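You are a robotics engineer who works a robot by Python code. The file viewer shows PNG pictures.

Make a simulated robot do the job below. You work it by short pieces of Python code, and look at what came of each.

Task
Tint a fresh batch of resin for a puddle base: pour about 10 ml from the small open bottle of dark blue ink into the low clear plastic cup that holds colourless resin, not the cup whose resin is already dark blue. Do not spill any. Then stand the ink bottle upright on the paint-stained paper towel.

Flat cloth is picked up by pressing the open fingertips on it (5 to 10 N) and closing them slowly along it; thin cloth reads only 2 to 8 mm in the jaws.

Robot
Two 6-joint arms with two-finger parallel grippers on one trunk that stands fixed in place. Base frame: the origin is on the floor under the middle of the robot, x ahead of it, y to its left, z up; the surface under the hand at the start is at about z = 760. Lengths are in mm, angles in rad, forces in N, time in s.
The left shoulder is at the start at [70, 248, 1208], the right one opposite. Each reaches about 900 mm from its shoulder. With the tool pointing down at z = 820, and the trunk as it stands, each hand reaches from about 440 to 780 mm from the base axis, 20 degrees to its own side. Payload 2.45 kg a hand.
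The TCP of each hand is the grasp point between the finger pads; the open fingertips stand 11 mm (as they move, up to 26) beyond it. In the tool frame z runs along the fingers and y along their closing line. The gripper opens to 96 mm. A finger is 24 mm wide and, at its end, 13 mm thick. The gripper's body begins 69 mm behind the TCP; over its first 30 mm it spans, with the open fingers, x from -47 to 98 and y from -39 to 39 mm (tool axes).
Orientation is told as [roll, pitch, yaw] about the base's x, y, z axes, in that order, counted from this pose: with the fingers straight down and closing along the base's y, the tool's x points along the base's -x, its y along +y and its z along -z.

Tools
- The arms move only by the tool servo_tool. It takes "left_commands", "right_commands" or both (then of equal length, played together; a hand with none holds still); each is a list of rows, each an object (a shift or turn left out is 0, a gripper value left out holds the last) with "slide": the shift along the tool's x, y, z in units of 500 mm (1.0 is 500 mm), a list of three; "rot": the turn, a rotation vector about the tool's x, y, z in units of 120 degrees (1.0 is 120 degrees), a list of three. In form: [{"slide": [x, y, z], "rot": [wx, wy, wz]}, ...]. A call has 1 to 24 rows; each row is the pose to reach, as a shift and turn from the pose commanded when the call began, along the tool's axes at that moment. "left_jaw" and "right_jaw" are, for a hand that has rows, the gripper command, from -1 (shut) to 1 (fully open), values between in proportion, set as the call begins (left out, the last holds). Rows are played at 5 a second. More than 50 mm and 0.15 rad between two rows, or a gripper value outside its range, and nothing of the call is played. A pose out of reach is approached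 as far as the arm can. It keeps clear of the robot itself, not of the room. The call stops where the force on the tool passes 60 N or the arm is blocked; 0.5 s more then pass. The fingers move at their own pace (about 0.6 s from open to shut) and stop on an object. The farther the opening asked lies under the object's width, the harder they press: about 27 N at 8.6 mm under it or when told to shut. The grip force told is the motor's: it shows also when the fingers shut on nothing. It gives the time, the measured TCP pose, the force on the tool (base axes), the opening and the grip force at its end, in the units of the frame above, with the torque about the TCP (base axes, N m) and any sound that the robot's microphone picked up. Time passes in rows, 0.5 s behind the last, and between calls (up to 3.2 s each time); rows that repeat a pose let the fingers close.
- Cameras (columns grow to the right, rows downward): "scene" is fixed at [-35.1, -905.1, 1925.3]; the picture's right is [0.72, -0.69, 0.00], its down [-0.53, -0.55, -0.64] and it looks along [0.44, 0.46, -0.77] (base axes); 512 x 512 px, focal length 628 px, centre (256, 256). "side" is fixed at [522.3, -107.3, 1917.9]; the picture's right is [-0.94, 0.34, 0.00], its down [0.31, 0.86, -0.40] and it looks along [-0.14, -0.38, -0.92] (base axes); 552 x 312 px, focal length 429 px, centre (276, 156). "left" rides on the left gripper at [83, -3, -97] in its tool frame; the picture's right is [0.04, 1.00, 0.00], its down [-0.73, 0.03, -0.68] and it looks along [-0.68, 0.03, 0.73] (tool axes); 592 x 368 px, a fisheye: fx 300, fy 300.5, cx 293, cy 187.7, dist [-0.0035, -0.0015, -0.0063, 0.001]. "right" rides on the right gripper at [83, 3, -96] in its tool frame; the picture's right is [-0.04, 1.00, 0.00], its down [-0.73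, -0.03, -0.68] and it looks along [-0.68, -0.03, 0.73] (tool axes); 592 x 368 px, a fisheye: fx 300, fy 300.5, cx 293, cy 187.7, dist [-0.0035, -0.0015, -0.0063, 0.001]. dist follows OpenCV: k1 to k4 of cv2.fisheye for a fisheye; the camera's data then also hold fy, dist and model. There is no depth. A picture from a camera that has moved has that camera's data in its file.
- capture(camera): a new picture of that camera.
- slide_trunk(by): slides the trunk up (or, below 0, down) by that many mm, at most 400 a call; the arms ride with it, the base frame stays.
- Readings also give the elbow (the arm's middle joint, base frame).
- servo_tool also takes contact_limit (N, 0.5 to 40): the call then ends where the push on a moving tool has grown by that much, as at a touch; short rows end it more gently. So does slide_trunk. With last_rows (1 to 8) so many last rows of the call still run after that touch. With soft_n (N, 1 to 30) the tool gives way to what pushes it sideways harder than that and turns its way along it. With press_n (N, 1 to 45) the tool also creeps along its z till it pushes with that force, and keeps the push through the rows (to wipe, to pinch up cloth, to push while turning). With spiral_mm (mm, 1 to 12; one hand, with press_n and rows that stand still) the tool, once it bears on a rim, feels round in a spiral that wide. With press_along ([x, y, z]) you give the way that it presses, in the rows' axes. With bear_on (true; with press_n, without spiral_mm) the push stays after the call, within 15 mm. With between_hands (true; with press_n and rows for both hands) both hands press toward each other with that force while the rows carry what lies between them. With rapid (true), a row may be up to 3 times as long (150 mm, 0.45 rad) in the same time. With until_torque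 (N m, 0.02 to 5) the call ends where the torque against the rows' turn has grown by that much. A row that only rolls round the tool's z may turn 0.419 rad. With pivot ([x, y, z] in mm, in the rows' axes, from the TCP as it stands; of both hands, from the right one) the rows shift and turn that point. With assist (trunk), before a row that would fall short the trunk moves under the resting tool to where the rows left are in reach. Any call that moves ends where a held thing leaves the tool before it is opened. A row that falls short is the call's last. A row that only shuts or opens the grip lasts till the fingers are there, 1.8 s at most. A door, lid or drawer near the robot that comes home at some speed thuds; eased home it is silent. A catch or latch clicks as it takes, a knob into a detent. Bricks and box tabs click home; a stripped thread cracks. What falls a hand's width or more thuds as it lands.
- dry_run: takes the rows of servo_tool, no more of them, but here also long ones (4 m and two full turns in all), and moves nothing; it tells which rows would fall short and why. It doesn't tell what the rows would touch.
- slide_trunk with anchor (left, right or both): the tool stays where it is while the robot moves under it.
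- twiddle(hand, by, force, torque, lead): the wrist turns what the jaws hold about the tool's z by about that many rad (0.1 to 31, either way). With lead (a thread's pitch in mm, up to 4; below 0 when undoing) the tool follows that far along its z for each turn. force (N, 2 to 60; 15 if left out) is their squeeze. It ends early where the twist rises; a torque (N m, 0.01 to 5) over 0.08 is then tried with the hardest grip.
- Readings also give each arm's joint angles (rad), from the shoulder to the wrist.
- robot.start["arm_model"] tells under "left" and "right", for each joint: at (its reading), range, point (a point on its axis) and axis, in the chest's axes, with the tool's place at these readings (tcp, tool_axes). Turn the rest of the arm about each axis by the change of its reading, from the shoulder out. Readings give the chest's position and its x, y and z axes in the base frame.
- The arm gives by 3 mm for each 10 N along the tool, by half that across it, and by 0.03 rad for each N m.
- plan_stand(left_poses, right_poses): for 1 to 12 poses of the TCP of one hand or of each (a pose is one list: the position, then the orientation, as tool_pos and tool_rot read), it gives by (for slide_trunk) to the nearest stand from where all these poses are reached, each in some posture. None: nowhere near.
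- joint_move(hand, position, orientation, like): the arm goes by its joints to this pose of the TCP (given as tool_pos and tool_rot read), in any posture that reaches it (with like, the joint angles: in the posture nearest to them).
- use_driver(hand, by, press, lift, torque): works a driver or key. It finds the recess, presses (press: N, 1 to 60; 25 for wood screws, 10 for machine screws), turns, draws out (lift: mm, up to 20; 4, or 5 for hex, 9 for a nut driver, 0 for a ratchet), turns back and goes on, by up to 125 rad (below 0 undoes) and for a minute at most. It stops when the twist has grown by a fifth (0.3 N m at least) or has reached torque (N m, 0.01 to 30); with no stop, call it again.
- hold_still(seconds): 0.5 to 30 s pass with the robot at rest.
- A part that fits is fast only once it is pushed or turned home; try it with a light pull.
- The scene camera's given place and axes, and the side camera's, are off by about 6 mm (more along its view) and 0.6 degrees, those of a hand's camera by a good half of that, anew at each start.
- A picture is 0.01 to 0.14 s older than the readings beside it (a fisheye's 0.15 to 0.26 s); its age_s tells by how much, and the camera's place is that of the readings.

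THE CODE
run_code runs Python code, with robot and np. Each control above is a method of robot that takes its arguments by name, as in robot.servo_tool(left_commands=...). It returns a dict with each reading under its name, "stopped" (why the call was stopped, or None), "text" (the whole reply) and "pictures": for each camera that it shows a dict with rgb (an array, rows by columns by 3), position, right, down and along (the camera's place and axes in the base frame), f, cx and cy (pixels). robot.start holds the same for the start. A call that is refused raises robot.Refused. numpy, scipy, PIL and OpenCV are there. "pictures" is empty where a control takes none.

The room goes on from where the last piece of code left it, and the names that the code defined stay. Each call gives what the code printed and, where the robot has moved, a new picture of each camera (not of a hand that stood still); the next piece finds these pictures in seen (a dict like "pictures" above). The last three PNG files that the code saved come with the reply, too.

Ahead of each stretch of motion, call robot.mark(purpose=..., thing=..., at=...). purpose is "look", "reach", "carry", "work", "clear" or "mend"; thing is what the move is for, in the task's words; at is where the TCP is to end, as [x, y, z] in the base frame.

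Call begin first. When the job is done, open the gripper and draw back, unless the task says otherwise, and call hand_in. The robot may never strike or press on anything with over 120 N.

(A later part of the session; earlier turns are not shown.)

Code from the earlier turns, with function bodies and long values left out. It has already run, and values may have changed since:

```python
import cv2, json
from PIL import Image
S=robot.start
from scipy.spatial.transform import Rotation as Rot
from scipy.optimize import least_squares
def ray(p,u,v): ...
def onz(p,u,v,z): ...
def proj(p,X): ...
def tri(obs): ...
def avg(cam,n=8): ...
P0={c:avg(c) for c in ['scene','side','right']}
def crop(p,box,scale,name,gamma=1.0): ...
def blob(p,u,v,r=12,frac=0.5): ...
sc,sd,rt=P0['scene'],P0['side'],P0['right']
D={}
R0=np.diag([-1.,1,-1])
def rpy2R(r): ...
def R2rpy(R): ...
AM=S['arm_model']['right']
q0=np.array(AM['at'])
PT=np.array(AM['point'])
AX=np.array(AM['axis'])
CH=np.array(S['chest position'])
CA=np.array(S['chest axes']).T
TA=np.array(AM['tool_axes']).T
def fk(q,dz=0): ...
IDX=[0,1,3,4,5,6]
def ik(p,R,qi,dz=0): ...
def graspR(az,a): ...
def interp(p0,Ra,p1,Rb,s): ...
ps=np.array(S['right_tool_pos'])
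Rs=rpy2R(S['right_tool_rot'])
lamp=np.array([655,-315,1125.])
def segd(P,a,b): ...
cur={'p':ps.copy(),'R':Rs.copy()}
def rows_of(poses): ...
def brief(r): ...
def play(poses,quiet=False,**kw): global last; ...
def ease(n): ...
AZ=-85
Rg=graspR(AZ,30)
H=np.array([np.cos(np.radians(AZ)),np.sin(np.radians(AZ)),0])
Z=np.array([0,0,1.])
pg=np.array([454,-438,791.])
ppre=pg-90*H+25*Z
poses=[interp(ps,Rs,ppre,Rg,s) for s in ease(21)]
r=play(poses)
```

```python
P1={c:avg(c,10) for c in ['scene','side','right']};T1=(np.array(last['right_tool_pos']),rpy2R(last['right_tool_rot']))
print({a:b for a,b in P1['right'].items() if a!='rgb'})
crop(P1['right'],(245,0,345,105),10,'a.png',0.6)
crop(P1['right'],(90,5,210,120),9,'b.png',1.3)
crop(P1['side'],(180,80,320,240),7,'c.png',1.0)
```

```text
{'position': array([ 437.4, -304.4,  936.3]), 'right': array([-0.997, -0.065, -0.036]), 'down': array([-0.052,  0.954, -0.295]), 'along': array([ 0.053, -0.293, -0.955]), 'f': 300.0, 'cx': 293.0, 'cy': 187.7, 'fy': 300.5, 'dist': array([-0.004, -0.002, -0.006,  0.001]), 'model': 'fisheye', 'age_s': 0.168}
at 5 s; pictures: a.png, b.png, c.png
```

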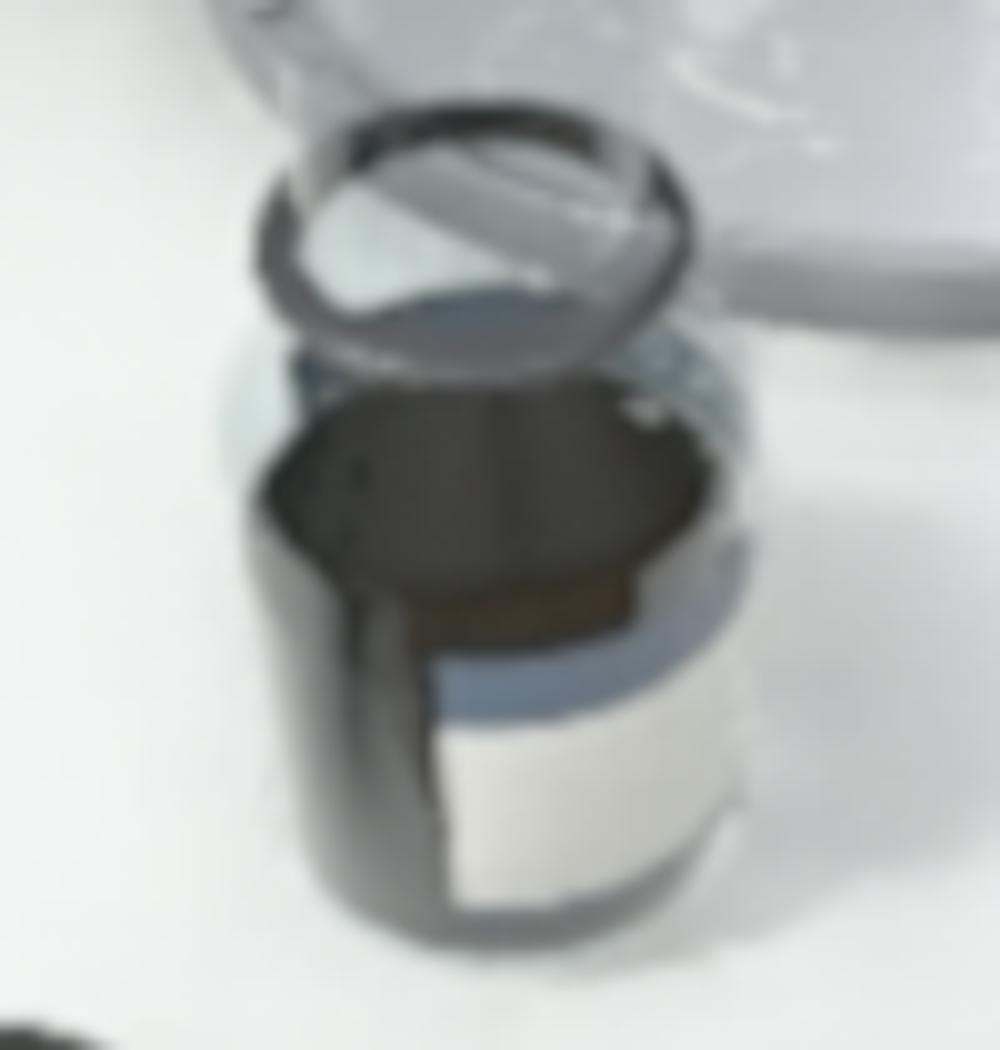

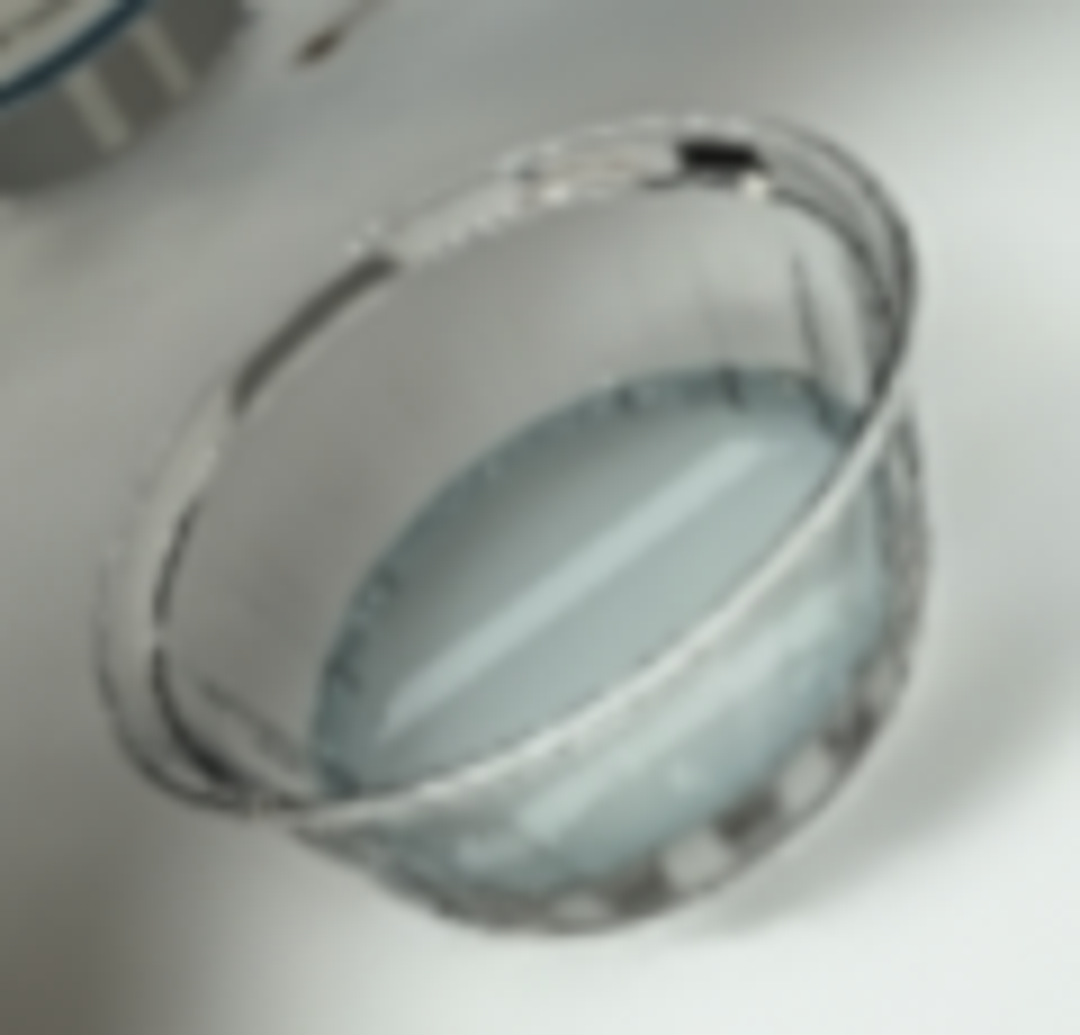

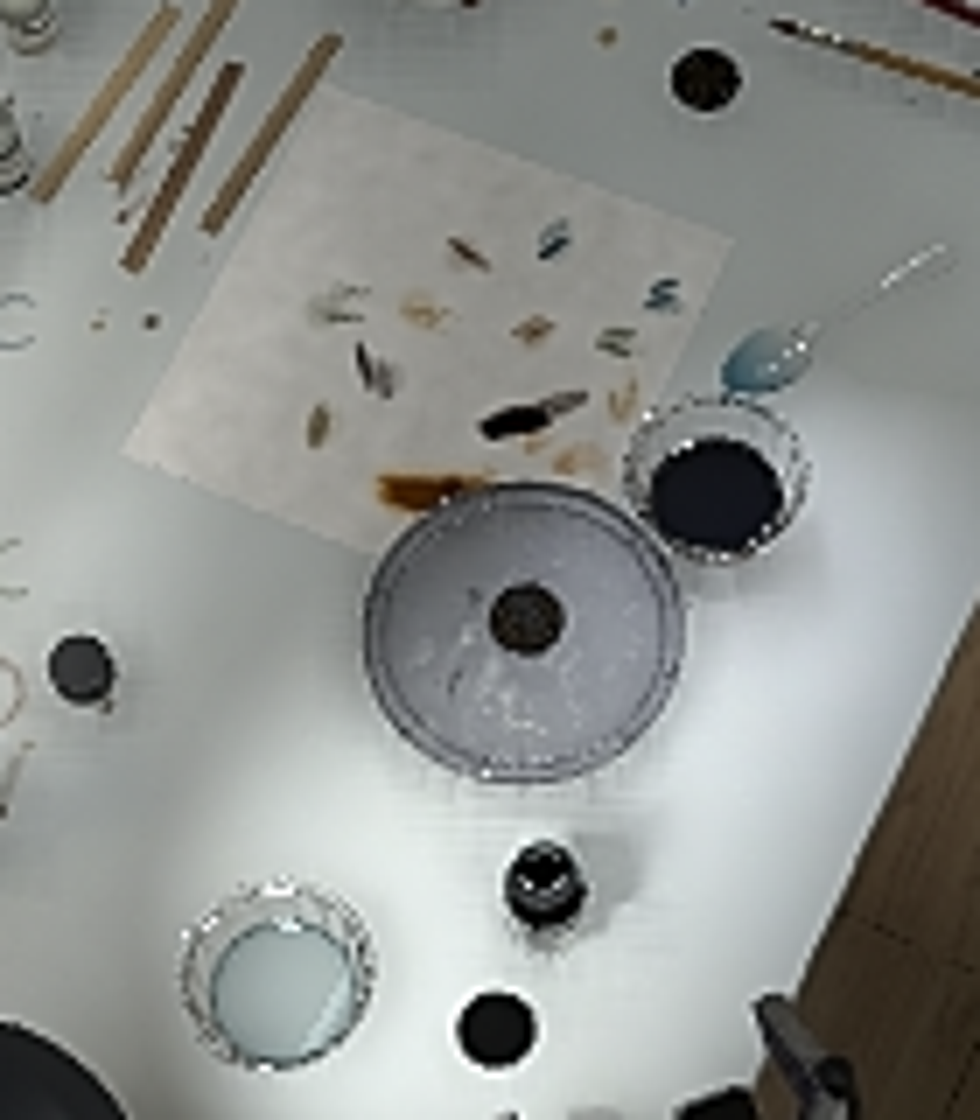

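```python
from scipy.ndimage import map_coordinates
def samp(p,uv,ch=None):
    g=np.asarray(p['rgb'],float);g=g.mean(2) if ch is None else g@np.array(ch)
    return map_coordinates(g,[uv[:,1]-.5,uv[:,0]-.5],order=1,mode='nearest')
def disc_edge(p,c,r0=10,r1=24,n=48):
    out=[]
    for a in np.linspace(0,2*np.pi,n,endpoint=False):
        rr=np.linspace(r0,r1,141);X=c+np.c_[rr*np.cos(a),rr*np.sin(a),0*rr]
        uv=proj(p,X);g=samp(p,uv);lo=g[:10].mean();hi=g[-10:].mean()
        if hi-lo<50: continue
        i=np.argmax(g>(lo+hi)/2);out.append(uv[i])
    return np.array(out)
def circfit(X):
    f=lambda c:np.hypot(X[:,0]-c[0],X[:,1]-c[1])-c[2]
    s=least_squares(f,[X[:,0].mean(),X[:,1].mean(),15],loss='cauchy',f_scale=0.3);return s.x,np.median(abs(s.fun))
r1=P1['right']
obs=[]
for name,cam,p,uv in [('d1','h0',rt,(318.5,59)),('d2','h0',rt,(354.5,71.6)),('d3','h0',rt,(362.9,105)),('d4','h0',rt,(395.6,97.8)),
   ('d1','h1',r1,(243.5,123)),('d2','h1',r1,(201,203)),('d3','h1',r1,(120,220)),('d4','h1',r1,(127,306))]:
    c=onz(p,*uv,764);E=disc_edge(p,c,11,20);X=np.array([onz(p,*e,764) for e in E]);cc,res=circfit(X)
    u=proj(p,[cc[0],cc[1],764])[0];print(name,cam,cc,round(res,2),len(E),u);obs.append((name,cam,u))
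crop(r1,(130,125,230,265),7,'a.png',0.6);crop(r1,(385,120,485,260),7,'b.png',0.6)
```

```text
d1 h0 [ 486.4   -400.029   15.257] 0.13 48 [318.576  59.31 ]
d2 h0 [ 507.119 -343.632   15.389] 0.11 48 [354.392  71.708]
d3 h0 [ 566.769 -325.527   15.398] 0.14 48 [362.786 104.97 ]
d4 h0 [ 552.024 -269.395   15.134] 0.2 48 [395.643  97.813]
d1 h1 [ 483.48  -400.878   15.765] 0.23 48 [242.792 122.452]
d2 h1 [ 503.746 -344.839   15.397] 0.05 30 [200.461 202.103]
d3 h1 [ 563.431 -327.097   15.924] 0.13 30 [118.186 221.458]
d4 h1 [ 548.846 -271.486   15.984] 0.16 48 [125.948 307.276]
at 5 s; pictures: a.png, b.png
```

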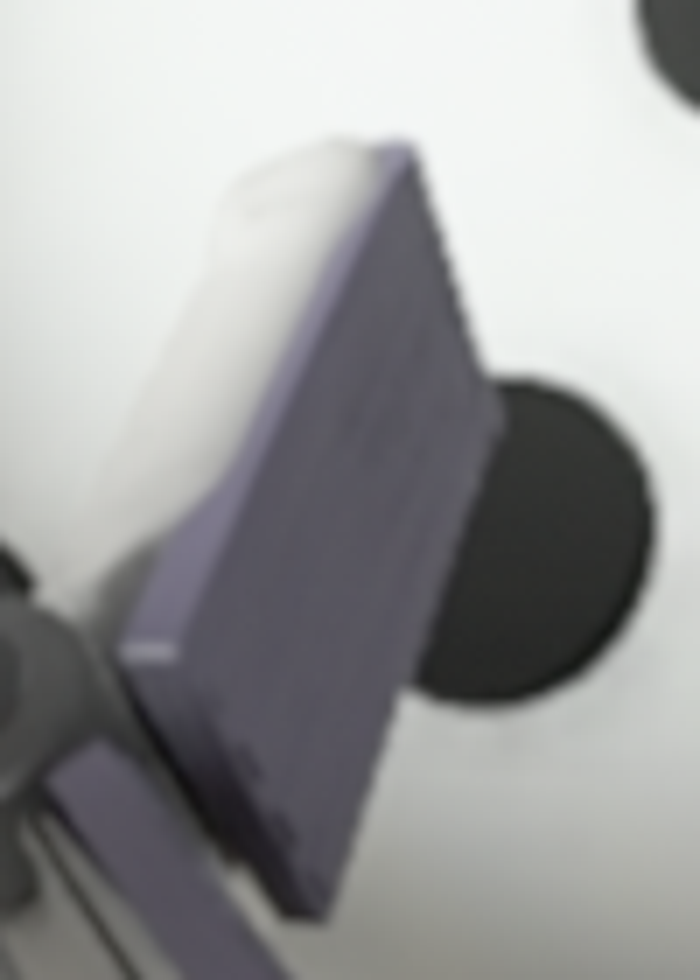

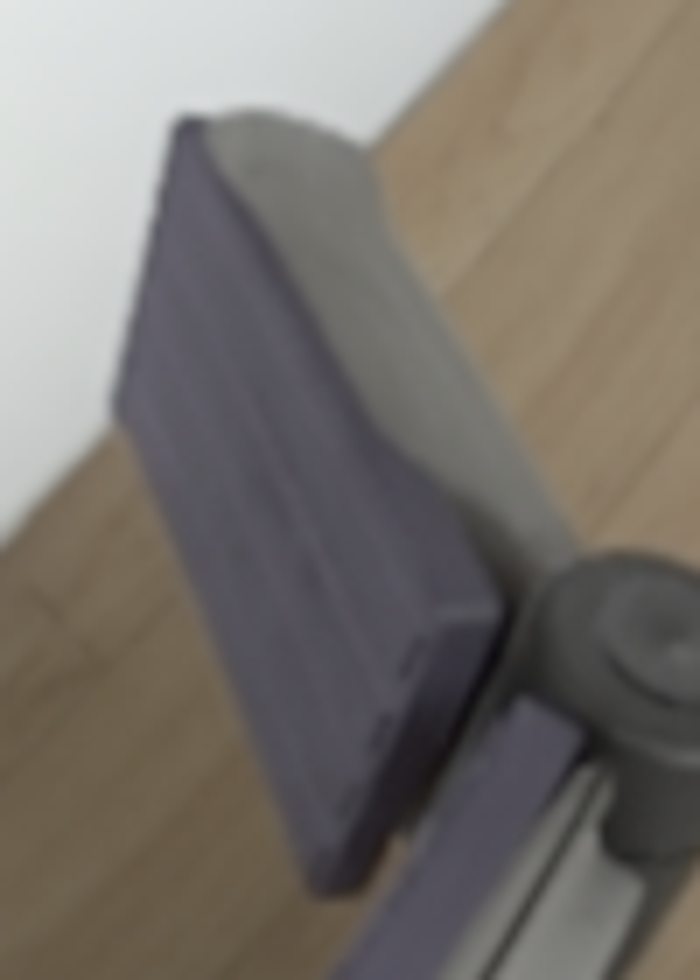

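```python
def adj(p,x):
    C=np.c_[p['right'],p['down'],p['along']];q=dict(p)
    q['position']=np.array(p['position'])+C@x[:3];C2=C@Rot.from_rotvec(x[3:6]).as_matrix()
    q['right'],q['down'],q['along']=C2.T;return q
def intool(p,T):
    q=dict(p);q['position']=T[1].T@(np.array(p['position'])-T[0])
    for k in ['right','down','along']: q[k]=T[1].T@np.array(p[k])
    return q
ct=intool(r1,T1);print(ct['position'],ct['right'],ct['down'],ct['along'])
FL=np.array([(412,142),(505,425),(325,922),(172,655)])/7+[130,125];FR=np.array([(175,120),(110,412),(310,895),(435,615)])/7+[385,120]
obs2=list(obs)
for k in ['d2','d3','d4','mid','cap']:
    obs2+=[(k,'sc',np.array(D[k][0][:2])),(k,'sd',np.array(D[k][1][:2]))]
obs2+=[('mid','h0',np.array(D['mid'][2][:2])),('cap','h0',np.array(D['cap'][2][:2])),('d1','sc',np.array([250+276/12,300+513/12])),('d1','sd',np.array([195+782/14,190+520/14])),
 ('mouth','sc',np.array([250+293/12,300+570/12])),('mouth','sd',np.array([195+877/14,190+197/14])),('mouth','h0',np.array([255+346/9,20+278/9])),('mouth','h1',np.array([245+47.4,23.6]))]
names=['d1','d2','d3','d4','mid','cap','mouth']
X0=np.array([[486,-400,764],[507,-344,764],[567,-325,764],[552,-269,764],[423,-560,765],[603,-600,769],[453,-437,827.]])
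def cams(x): return {'h0':adj(rt,x[:6]),'h1':adj(r1,x[:6]),'sc':adj(sc,x[6:12]),'sd':adj(sd,x[12:18])}
def f(x):
    c=cams(x);X=x[22:].reshape(-1,3);res=[]
    for n,k,u in obs2: res+=list((proj(c[k],X[names.index(n)])[0]-u)/(0.5 if n[0]=='d' else 1))
    w1,w2,z1,z2=x[18:22];t=adj(ct,x[:6])
    for F,y in [(FL,-48),(FR,48)]:
        res+=list(((proj(t,[[w1,y,z1],[-w1,y,z1],[-w2,y,z2],[w2,y,z2]])-F)/1.0).ravel())
    res+=list(x[:3]/2.5)+list(x[3:6]/0.005)+list(x[6:9]/6)+list(x[9:12]/0.009)+list(x[12:15]/6)+list(x[15:18]/0.009)+[(z1-11)/1]
    res+=list((X[:4,2]-X[:4,2].mean())/0.2)
    return np.array(res)
s=least_squares(f,np.r_[np.zeros(18),11,11,11,-26,X0.ravel()]);xb=s.x
sig=np.sqrt(np.diag(np.linalg.inv(s.jac.T@s.jac)))
print(xb[:22]);print(sig[:22]);print(xb[22:].reshape(-1,3),sig[22:25]);print(s.fun.round(1))
HX=xb[:6];C=cams(xb)
h1=C['h1']
mouth_o=np.array([(253,245),(275,170),(370,112),(480,97),(600,115),(670,170),(695,235),(670,300),(600,358),(480,388),(370,372),(285,320)])/10+[245,0]
mouth_i=np.array([(300,250),(345,175),(400,148),(480,138),(580,155),(640,225),(350,312),(480,335)])/10+[245,0]
liq=np.array([(262,495),(300,435),(360,392),(600,378),(680,425),(715,475),(690,520),(620,565),(500,597),(400,597),(310,555)])/10+[245,0]
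bot=np.array([(315,860),(370,918),(440,948),(510,955),(590,935),(660,885)])/10+[245,0]
for nm,E,zs in [('mo',mouth_o,[822,826,830]),('mi',mouth_i,[826]),('liq',liq,[795,800,805]),('bot',bot,[760,764])]:
    for z in zs: print(nm,z,circfit(np.array([onz(h1,*e,z) for e in E])))
rim=np.array([(97,640),(130,500),(210,390),(355,250),(505,165),(700,113),(820,140),(895,210),(918,290),(900,385),(130,755),(200,805)])/9+[90,5]
cl=np.array([(312,740),(335,630),(400,530),(490,448),(600,390),(720,365),(810,378),(885,540),(885,600),(850,690),(780,770),(690,840),(600,885),(520,895),(430,870)])/9+[90,5]
for z in [790,795,800]: print('rim',z,circfit(np.array([onz(h1,*e,z) for e in rim])))
for z in [765,770,775]: print('cl far',z,circfit(np.array([onz(h1,*e,z) for e in cl[:7]])),'near',circfit(np.array([onz(h1,*e,z) for e in cl[7:]])))
print('cup rim',tri([(C['sc'],250+735/12,300+305/12),(C['sd'],195+348/14,190+415/14),(C['h0'],255+358/9,20+820/9)]))
print('cup liq',tri([(C['sc'],250+725/12,300+378/12),(C['sd'],195+358/14,190+447/14),(C['h0'],255+358/9,20+768/9)]))
```

```text
[ 81.525   3.317 -97.552] [-0.04   0.999  0.001] [-0.732 -0.029 -0.681] [-0.68  -0.028  0.733]
[ -2.033  -0.982   4.627   0.004  -0.007   0.005  -1.766   1.795   1.024  -0.002  -0.004   0.003   0.14    1.249   3.47   -0.002  -0.001  -0.005  11.73   11.18    9.604
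 -32.275]
[0.367 0.71  0.73  0.002 0.002 0.002 5.259 5.299 5.524 0.004 0.004 0.006 5.177 5.233 5.136 0.004 0.004 0.006 0.279 0.259 0.841 0.919]
[[ 487.215 -404.414  759.492]
 [ 507.869 -348.068  759.485]
 [ 568.141 -330.421  759.494]
 [ 553.517 -274.294  759.479]
 [ 421.894 -563.654  759.739]
 [ 600.729 -601.432  763.534]
 [ 453.918 -440.249  815.106]] [0.571 0.798 1.307]
[-0.4  0.4 -0.1 -0.2 -0.   0.6 -0.   0.2  0.2  0.2 -0.1  0.1  0.3  0.1 -0.1  0.1 -0.  -0.1  0.1 -0.3  0.1 -0.1 -0.  -0.1  0.1  0.1  0.2 -0.4 -0.  -0.1 -0.2  0.3 -0.5
  0.1 -0.4  0.3 -0.2 -0.2 -0.4  0.1  0.2 -0.3  0.1  0.  -0.1  1.1 -0.2  1.3  0.4 -1.3 -0.6 -0.5 -1.3 -0.8 -1.8 -0.9  1.2 -0.   1.9 -0.4  1.2 -0.7  1.  -0.9 -1.3  1.4
 -0.9  1.  -0.8 -0.4  1.9  0.9 -1.4  0.9 -0.3  0.3  0.2 -0.2 -0.5  0.4  0.   0.2  0.6 -0.2 -0.1 -0.6 -1.4  0.  -0.   0.  -0. ]
mo 822 (array([ 453.079, -432.32 ,   12.184]), np.float64(0.16568206345850367))
mo 826 (array([ 452.588, -427.757,   11.741]), np.float64(0.1639831050747107))
mo 830 (array([ 452.097, -423.195,   11.298]), np.float64(0.16225369303211057))
mi 826 (array([ 452.404, -427.592,    8.498]), np.float64(0.11688978829301533))
liq 795 (array([ 453.413, -439.413,   12.638]), np.float64(1.1410245996941093))
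liq 800 (array([ 452.915, -434.578,   12.174]), np.float64(1.0910028724245038))
liq 805 (array([ 452.417, -429.745,   11.709]), np.float64(1.040080763565923))
bot 760 (array([ 454.358, -440.769,   13.971]), np.float64(0.048484136290462665))
bot 764 (array([ 454.018, -437.652,   13.647]), np.float64(0.04746789306128907))
rim 790 (array([ 564.092, -447.557,   38.324]), np.float64(0.24603377525823333))
rim 795 (array([ 559.72 , -442.604,   36.976]), np.float64(0.23559647507381953))
rim 800 (array([ 555.348, -437.65 ,   35.629]), np.float64(0.22551600058936216))
cl far 765 (array([ 565.011, -448.721,   29.777]), np.float64(0.05309321084765273)) near (array([ 561.287, -444.064,   25.715]), np.float64(0.1580820117342352))
cl far 770 (array([ 561.265, -444.471,   28.887]), np.float64(0.051517197130642955)) near (array([ 557.659, -439.958,   24.951]), np.float64(0.1548895368737746))
cl far 775 (array([ 557.52 , -440.221,   27.997]), np.float64(0.04994027562652548)) near (array([ 554.03 , -435.851,   24.186]), np.float64(0.15153233450001835))
cup rim (array([ 560.8, -444.1,  791. ]), [1.4, 0.6, 0.8])
cup liq (array([ 561.4, -444.1,  767.8]), [0.5, 0.4, 0.5])
at 5 s; pictures: none, as the robot has not moved
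```

```python
def f2(x):
    c=cams(x);X=x[22:43].reshape(-1,3);res=[]
    for n,k,u in obs2: res+=list((proj(c[k],X[names.index(n)])[0]-u)/(0.5 if n[0]=='d' else 1))
    w1,w2,z1,z2=x[18:22];t=adj(ct,x[:6]);y1,y2=x[43:45]
    for F,y in [(FL,-1),(FR,1)]:
        res+=list(((proj(t,[[w1,y*y1,z1],[-w1,y*y1,z1],[-w2,y*y2,z2],[w2,y*y2,z2]])-F)/1.0).ravel())
    res+=list(x[:3]/2.5)+list(x[3:6]/0.005)+list(x[6:9]/6)+list(x[9:12]/0.009)+list(x[12:15]/6)+list(x[15:18]/0.009)+[(z1-11)/1,(y1-48)/1.5,(y2-48)/1.5]
    res+=list((X[:4,2]-X[:4,2].mean())/0.2)
    return np.array(res)
s=least_squares(f2,np.r_[xb,48,48]);xb2=s.x
sig=np.sqrt(np.diag(np.linalg.inv(s.jac.T@s.jac)))
print(xb2[:22],xb2[43:]);print(sig[:22]);print(xb2[22:43].reshape(-1,3),sig[22:25]);print(s.fun.round(1))
HX=xb2[:6];C=cams(xb2);h1=C['h1']
for nm,E,zs in [('mo',mouth_o,[815,817]),('mi',mouth_i,[817]),('liq',liq,[793,795]),('bot',bot,[760,762])]:
    for z in zs: print(nm,z,circfit(np.array([onz(h1,*e,z) for e in E])))
from PIL import ImageDraw
def circ(c,r,n=72,R=np.eye(3)):
    a=np.linspace(0,2*np.pi,n);return np.array(c)+np.c_[r*np.cos(a),r*np.sin(a),0*a]@R.T
def over(p,box,scale,name,curves,gamma=1.0,lohi=None):
    a=np.asarray(p['rgb'],float)
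    if lohi: a=((a-lohi[0])/(lohi[1]-lohi[0])).clip(0,1)*255
    a=255*(a/255)**gamma
    im=Image.fromarray(a.clip(0,255).astype(np.uint8)).crop(box)
    im=im.resize((int(im.width*scale),int(im.height*scale)),Image.BICUBIC);d=ImageDraw.Draw(im)
    cols=['red','lime','yellow','cyan','magenta','orange']
    for i,X in enumerate(curves):
        for u in (proj(p,X)-box[:2])*scale: d.ellipse([u[0]-1.5,u[1]-1.5,u[0]+1.5,u[1]+1.5],fill=cols[i%6])
    im.save(name)
m=xb2[40:43];bx,by=m[:2]
over(h1,(245,0,345,105),10,'a.png',[circ(m,12.8),circ([bx,by,795],14),circ([bx,by,761],14),circ([bx,by,758],16),circ([bx,by,801],16)],0.7)
over(h1,(245,0,345,105),10,'b.png',[],1,(170,245))
over(C['sc'],(255,335,295,375),24,'c.png',[circ(m,12.8),circ([bx,by,795],14),circ([bx,by,761],14),circ([bx,by,758],16),circ([bx,by,801],16)],0.7)
```

```text
[ -2.31   -2.153   1.865  -0.002  -0.005   0.005  -1.97    1.657   0.635  -0.     -0.004   0.003   0.238   1.165   2.311  -0.002  -0.001  -0.005  12.106  11.504  10.078
 -31.985] [48.449 50.013]
[0.406 0.784 1.466 0.003 0.003 0.002 5.258 5.297 5.525 0.004 0.004 0.006 5.177 5.232 5.165 0.004 0.004 0.006 0.321 0.307 0.861 0.951]
[[ 487.037 -403.729  761.841]
 [ 507.804 -347.438  761.84 ]
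 [ 568.162 -329.786  761.853]
 [ 553.718 -273.542  761.841]
 [ 421.846 -562.881  762.102]
 [ 600.533 -600.643  766.276]
 [ 453.742 -439.715  817.38 ]] [0.579 0.896 1.67 ]
[-0.2  0.3 -0.  -0.1 -0.1  0.5 -0.1  0.4  0.1  0.1 -0.1  0.1  0.3  0.1  0.1  0.1 -0.  -0.1  0.1 -0.4  0.1 -0.1 -0.1 -0.1  0.1 -0.1  0.2 -0.2 -0.  -0.1 -0.3  0.3 -0.4
  0.  -0.5  0.2 -0.2 -0.2 -0.3 -0.   0.  -0.3  0.2 -0.1 -0.1  1.2 -0.2  1.2  0.5 -1.1 -0.5 -0.5 -0.  -0.2 -0.5 -0.2  0.1 -0.6  0.6 -0.6 -0.2 -0.1 -0.4 -0.1 -0.1  0.6
  0.5  0.6 -0.9 -0.9  0.7 -0.3 -1.   1.  -0.3  0.3  0.1 -0.1 -0.5  0.4  0.   0.2  0.4 -0.2 -0.1 -0.5 -0.9  0.3  1.3 -0.  -0.   0.  -0. ]
mo 815 (array([ 454.03 , -442.332,   13.145]), np.float64(0.15203713122647589))
mo 817 (array([ 453.792, -440.079,   12.926]), np.float64(0.15161479875287132))
mi 817 (array([ 453.568, -439.873,    9.384]), np.float64(0.12011544611900327))
liq 793 (array([ 452.995, -443.079,   12.353]), np.float64(1.3156419744275745))
liq 795 (array([ 453.446, -440.958,   12.831]), np.float64(1.1868589049905136))
bot 760 (array([ 454.309, -441.783,   14.17 ]), np.float64(0.046641772487691746))
bot 762 (array([ 454.145, -440.243,   14.008]), np.float64(0.04616142080865604))
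at 5 s; pictures: a.png, b.png, c.png
```

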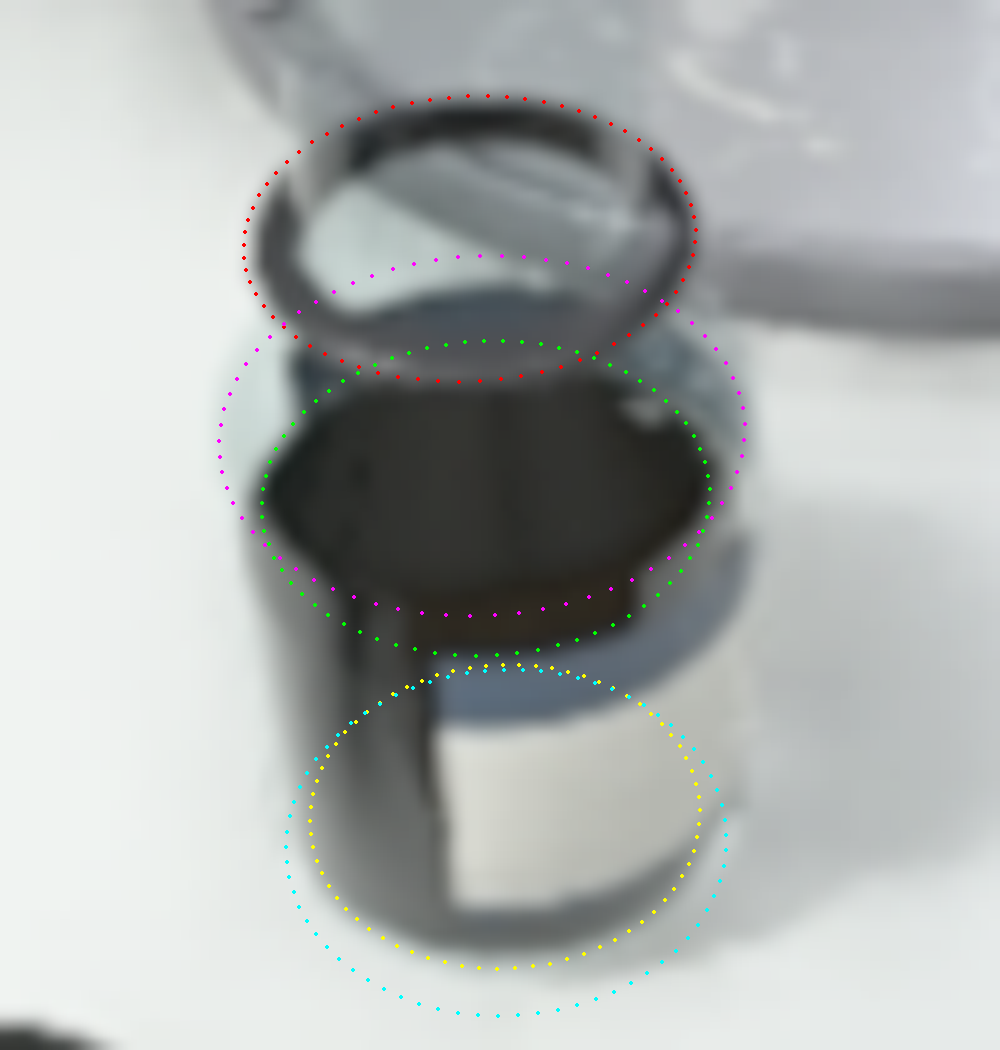

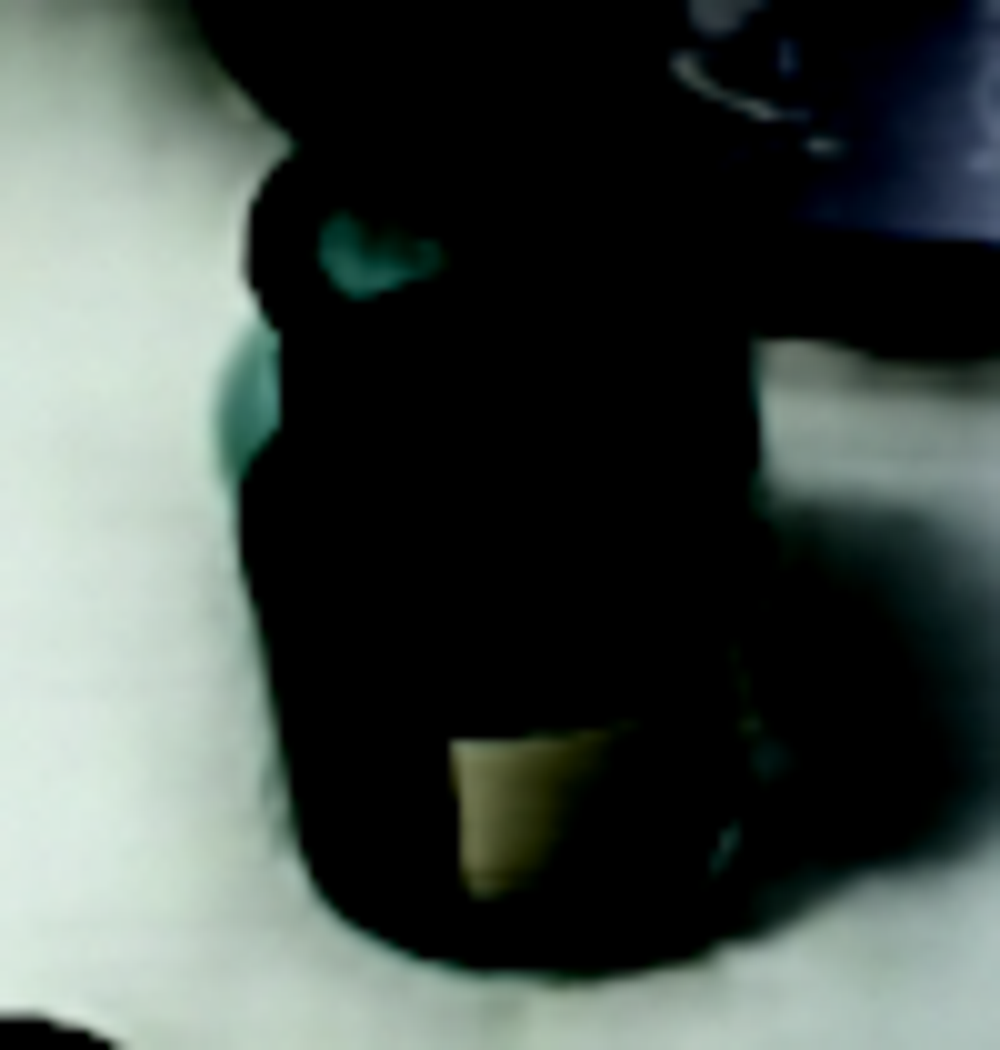

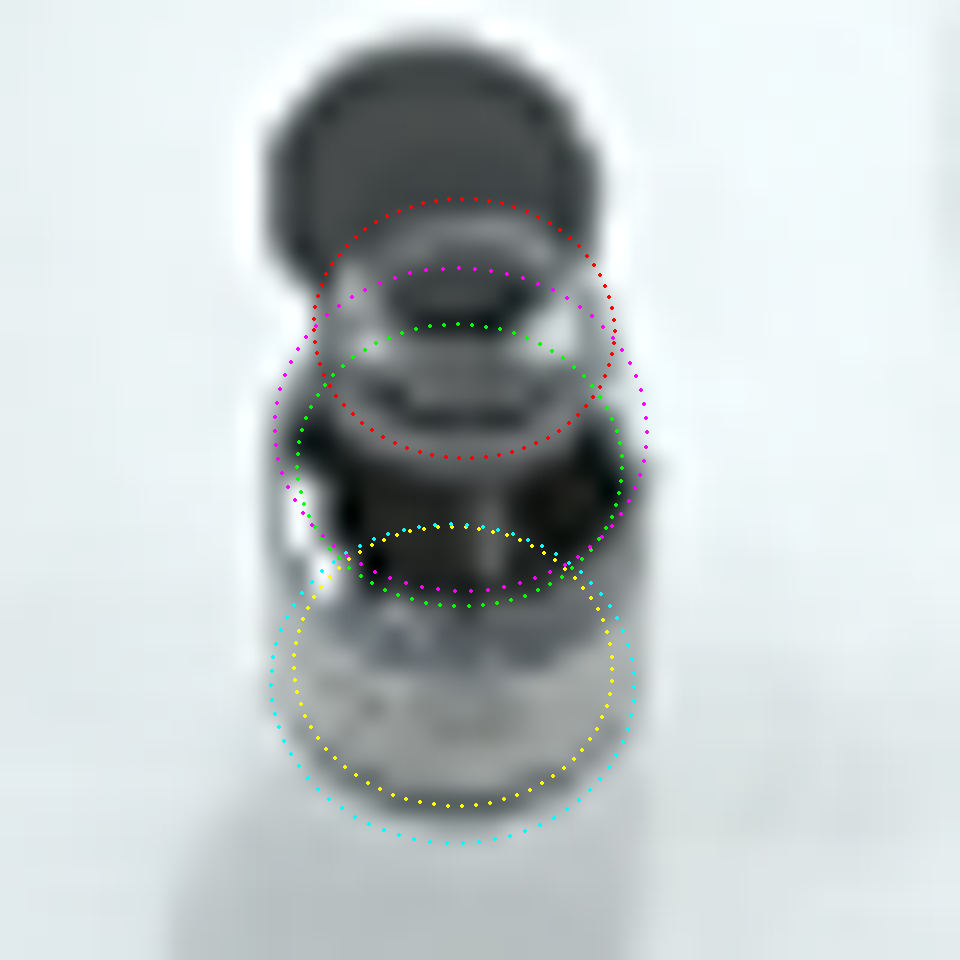

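```python
def sync(): cur['p'],cur['R']=np.array(last['right_tool_pos']),rpy2R(last['right_tool_rot'])
sync()
pg=np.array([453.8,-439.8,785.])-8*Rg[:,2]
robot.mark(purpose='reach',thing='small open bottle of dark blue ink',at=pg.tolist())
r=play([interp(cur['p'],cur['R'],pg,Rg,s) for s in ease(9)],right_jaw=0.2);print(pg)
def hand(n=8):
    p=avg('right',n);r=robot.capture(camera='right')
    p=adj(p,HX);p['T']=(np.array(last['right_tool_pos']),rpy2R(last['right_tool_rot']));return p
h2=hand()
over(h2,(230,70,370,230),7,'a.png',[circ(m,12.8),circ([bx,by,798],14.5),circ([bx,by,762.5],14)],0.6)
```

```text
{'stopped': None, 'time_s': 7.6, 'right_tool_pos': [454.4, -431.8, 789.5], 'right_tool_rot': [0.007, 1.049, 1.668], 'right_wrist_force': [-1.0, 0.5, 0.2], 'right_wrist_torque': [-0.04, -0.02, 0.01], 'right_opening': 58.2, 'right_finger_force': 0.1, 'right_joint angles': [1.651, 0.016, 0.0, 1.792, -1.758, -1.072, 0.162], 'chest position': [5.0, -0.1, 1207.5]}
[ 453.196 -432.898  789.   ]
at 8 s; pictures: scene, right, side, a.png
```

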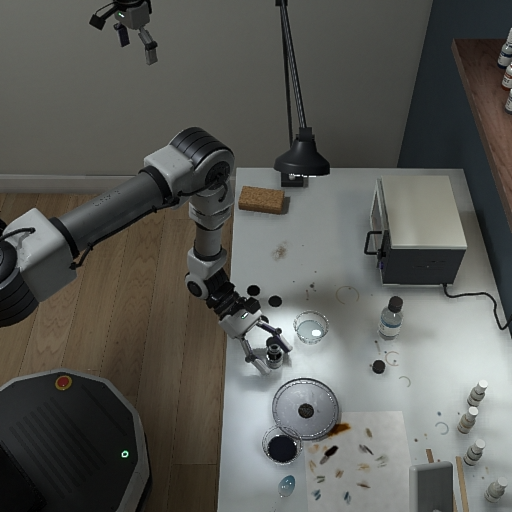

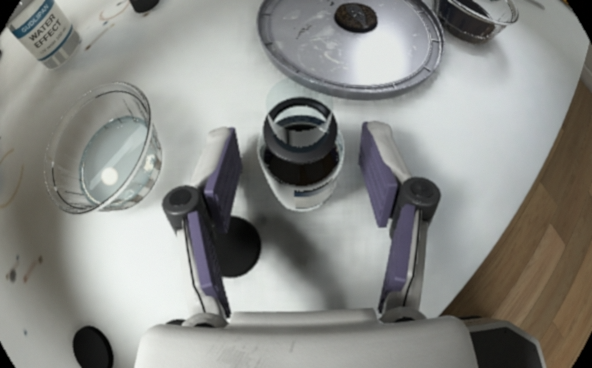

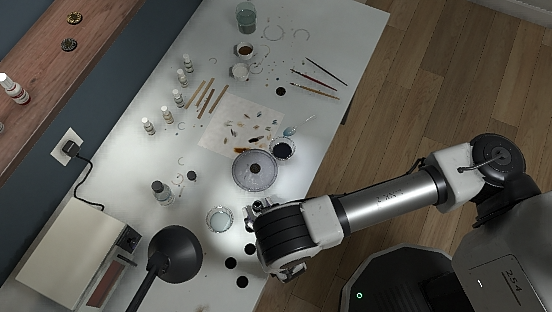

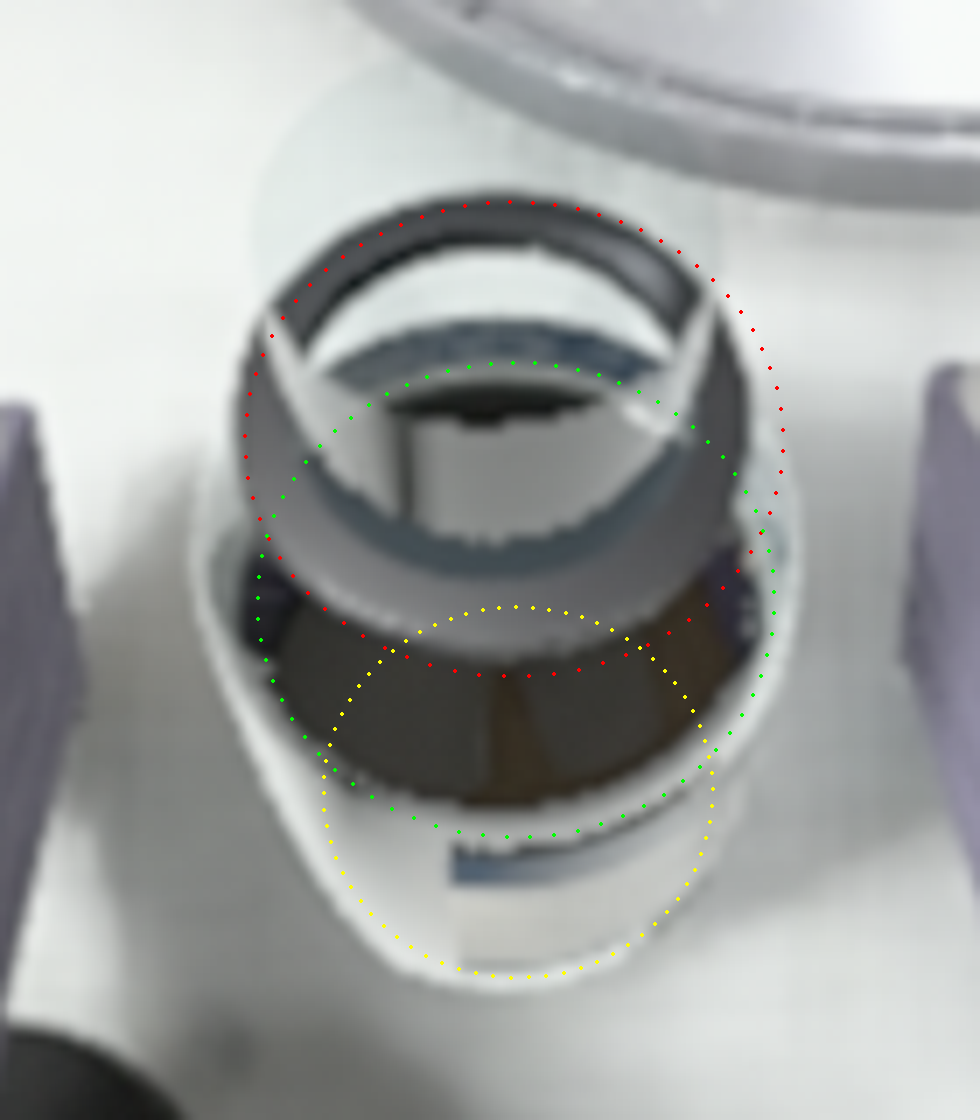

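```python
h2=hand(20)
def chroma(p,k=12):
    a=np.asarray(p['rgb'],float);c=128+k*(a[...,0]-a[...,1]+2);q=dict(p);q['rgb']=np.repeat(c.clip(0,255)[...,None],3,2);return q
over(chroma(h2),(230,70,370,230),7,'a.png',[])
over(chroma(h1),(245,0,345,105),10,'b.png',[])
over(h2,(35,70,175,225),7,'c.png',[],1.2)
```

```text
at 8 s; pictures: a.png, b.png, c.png
```

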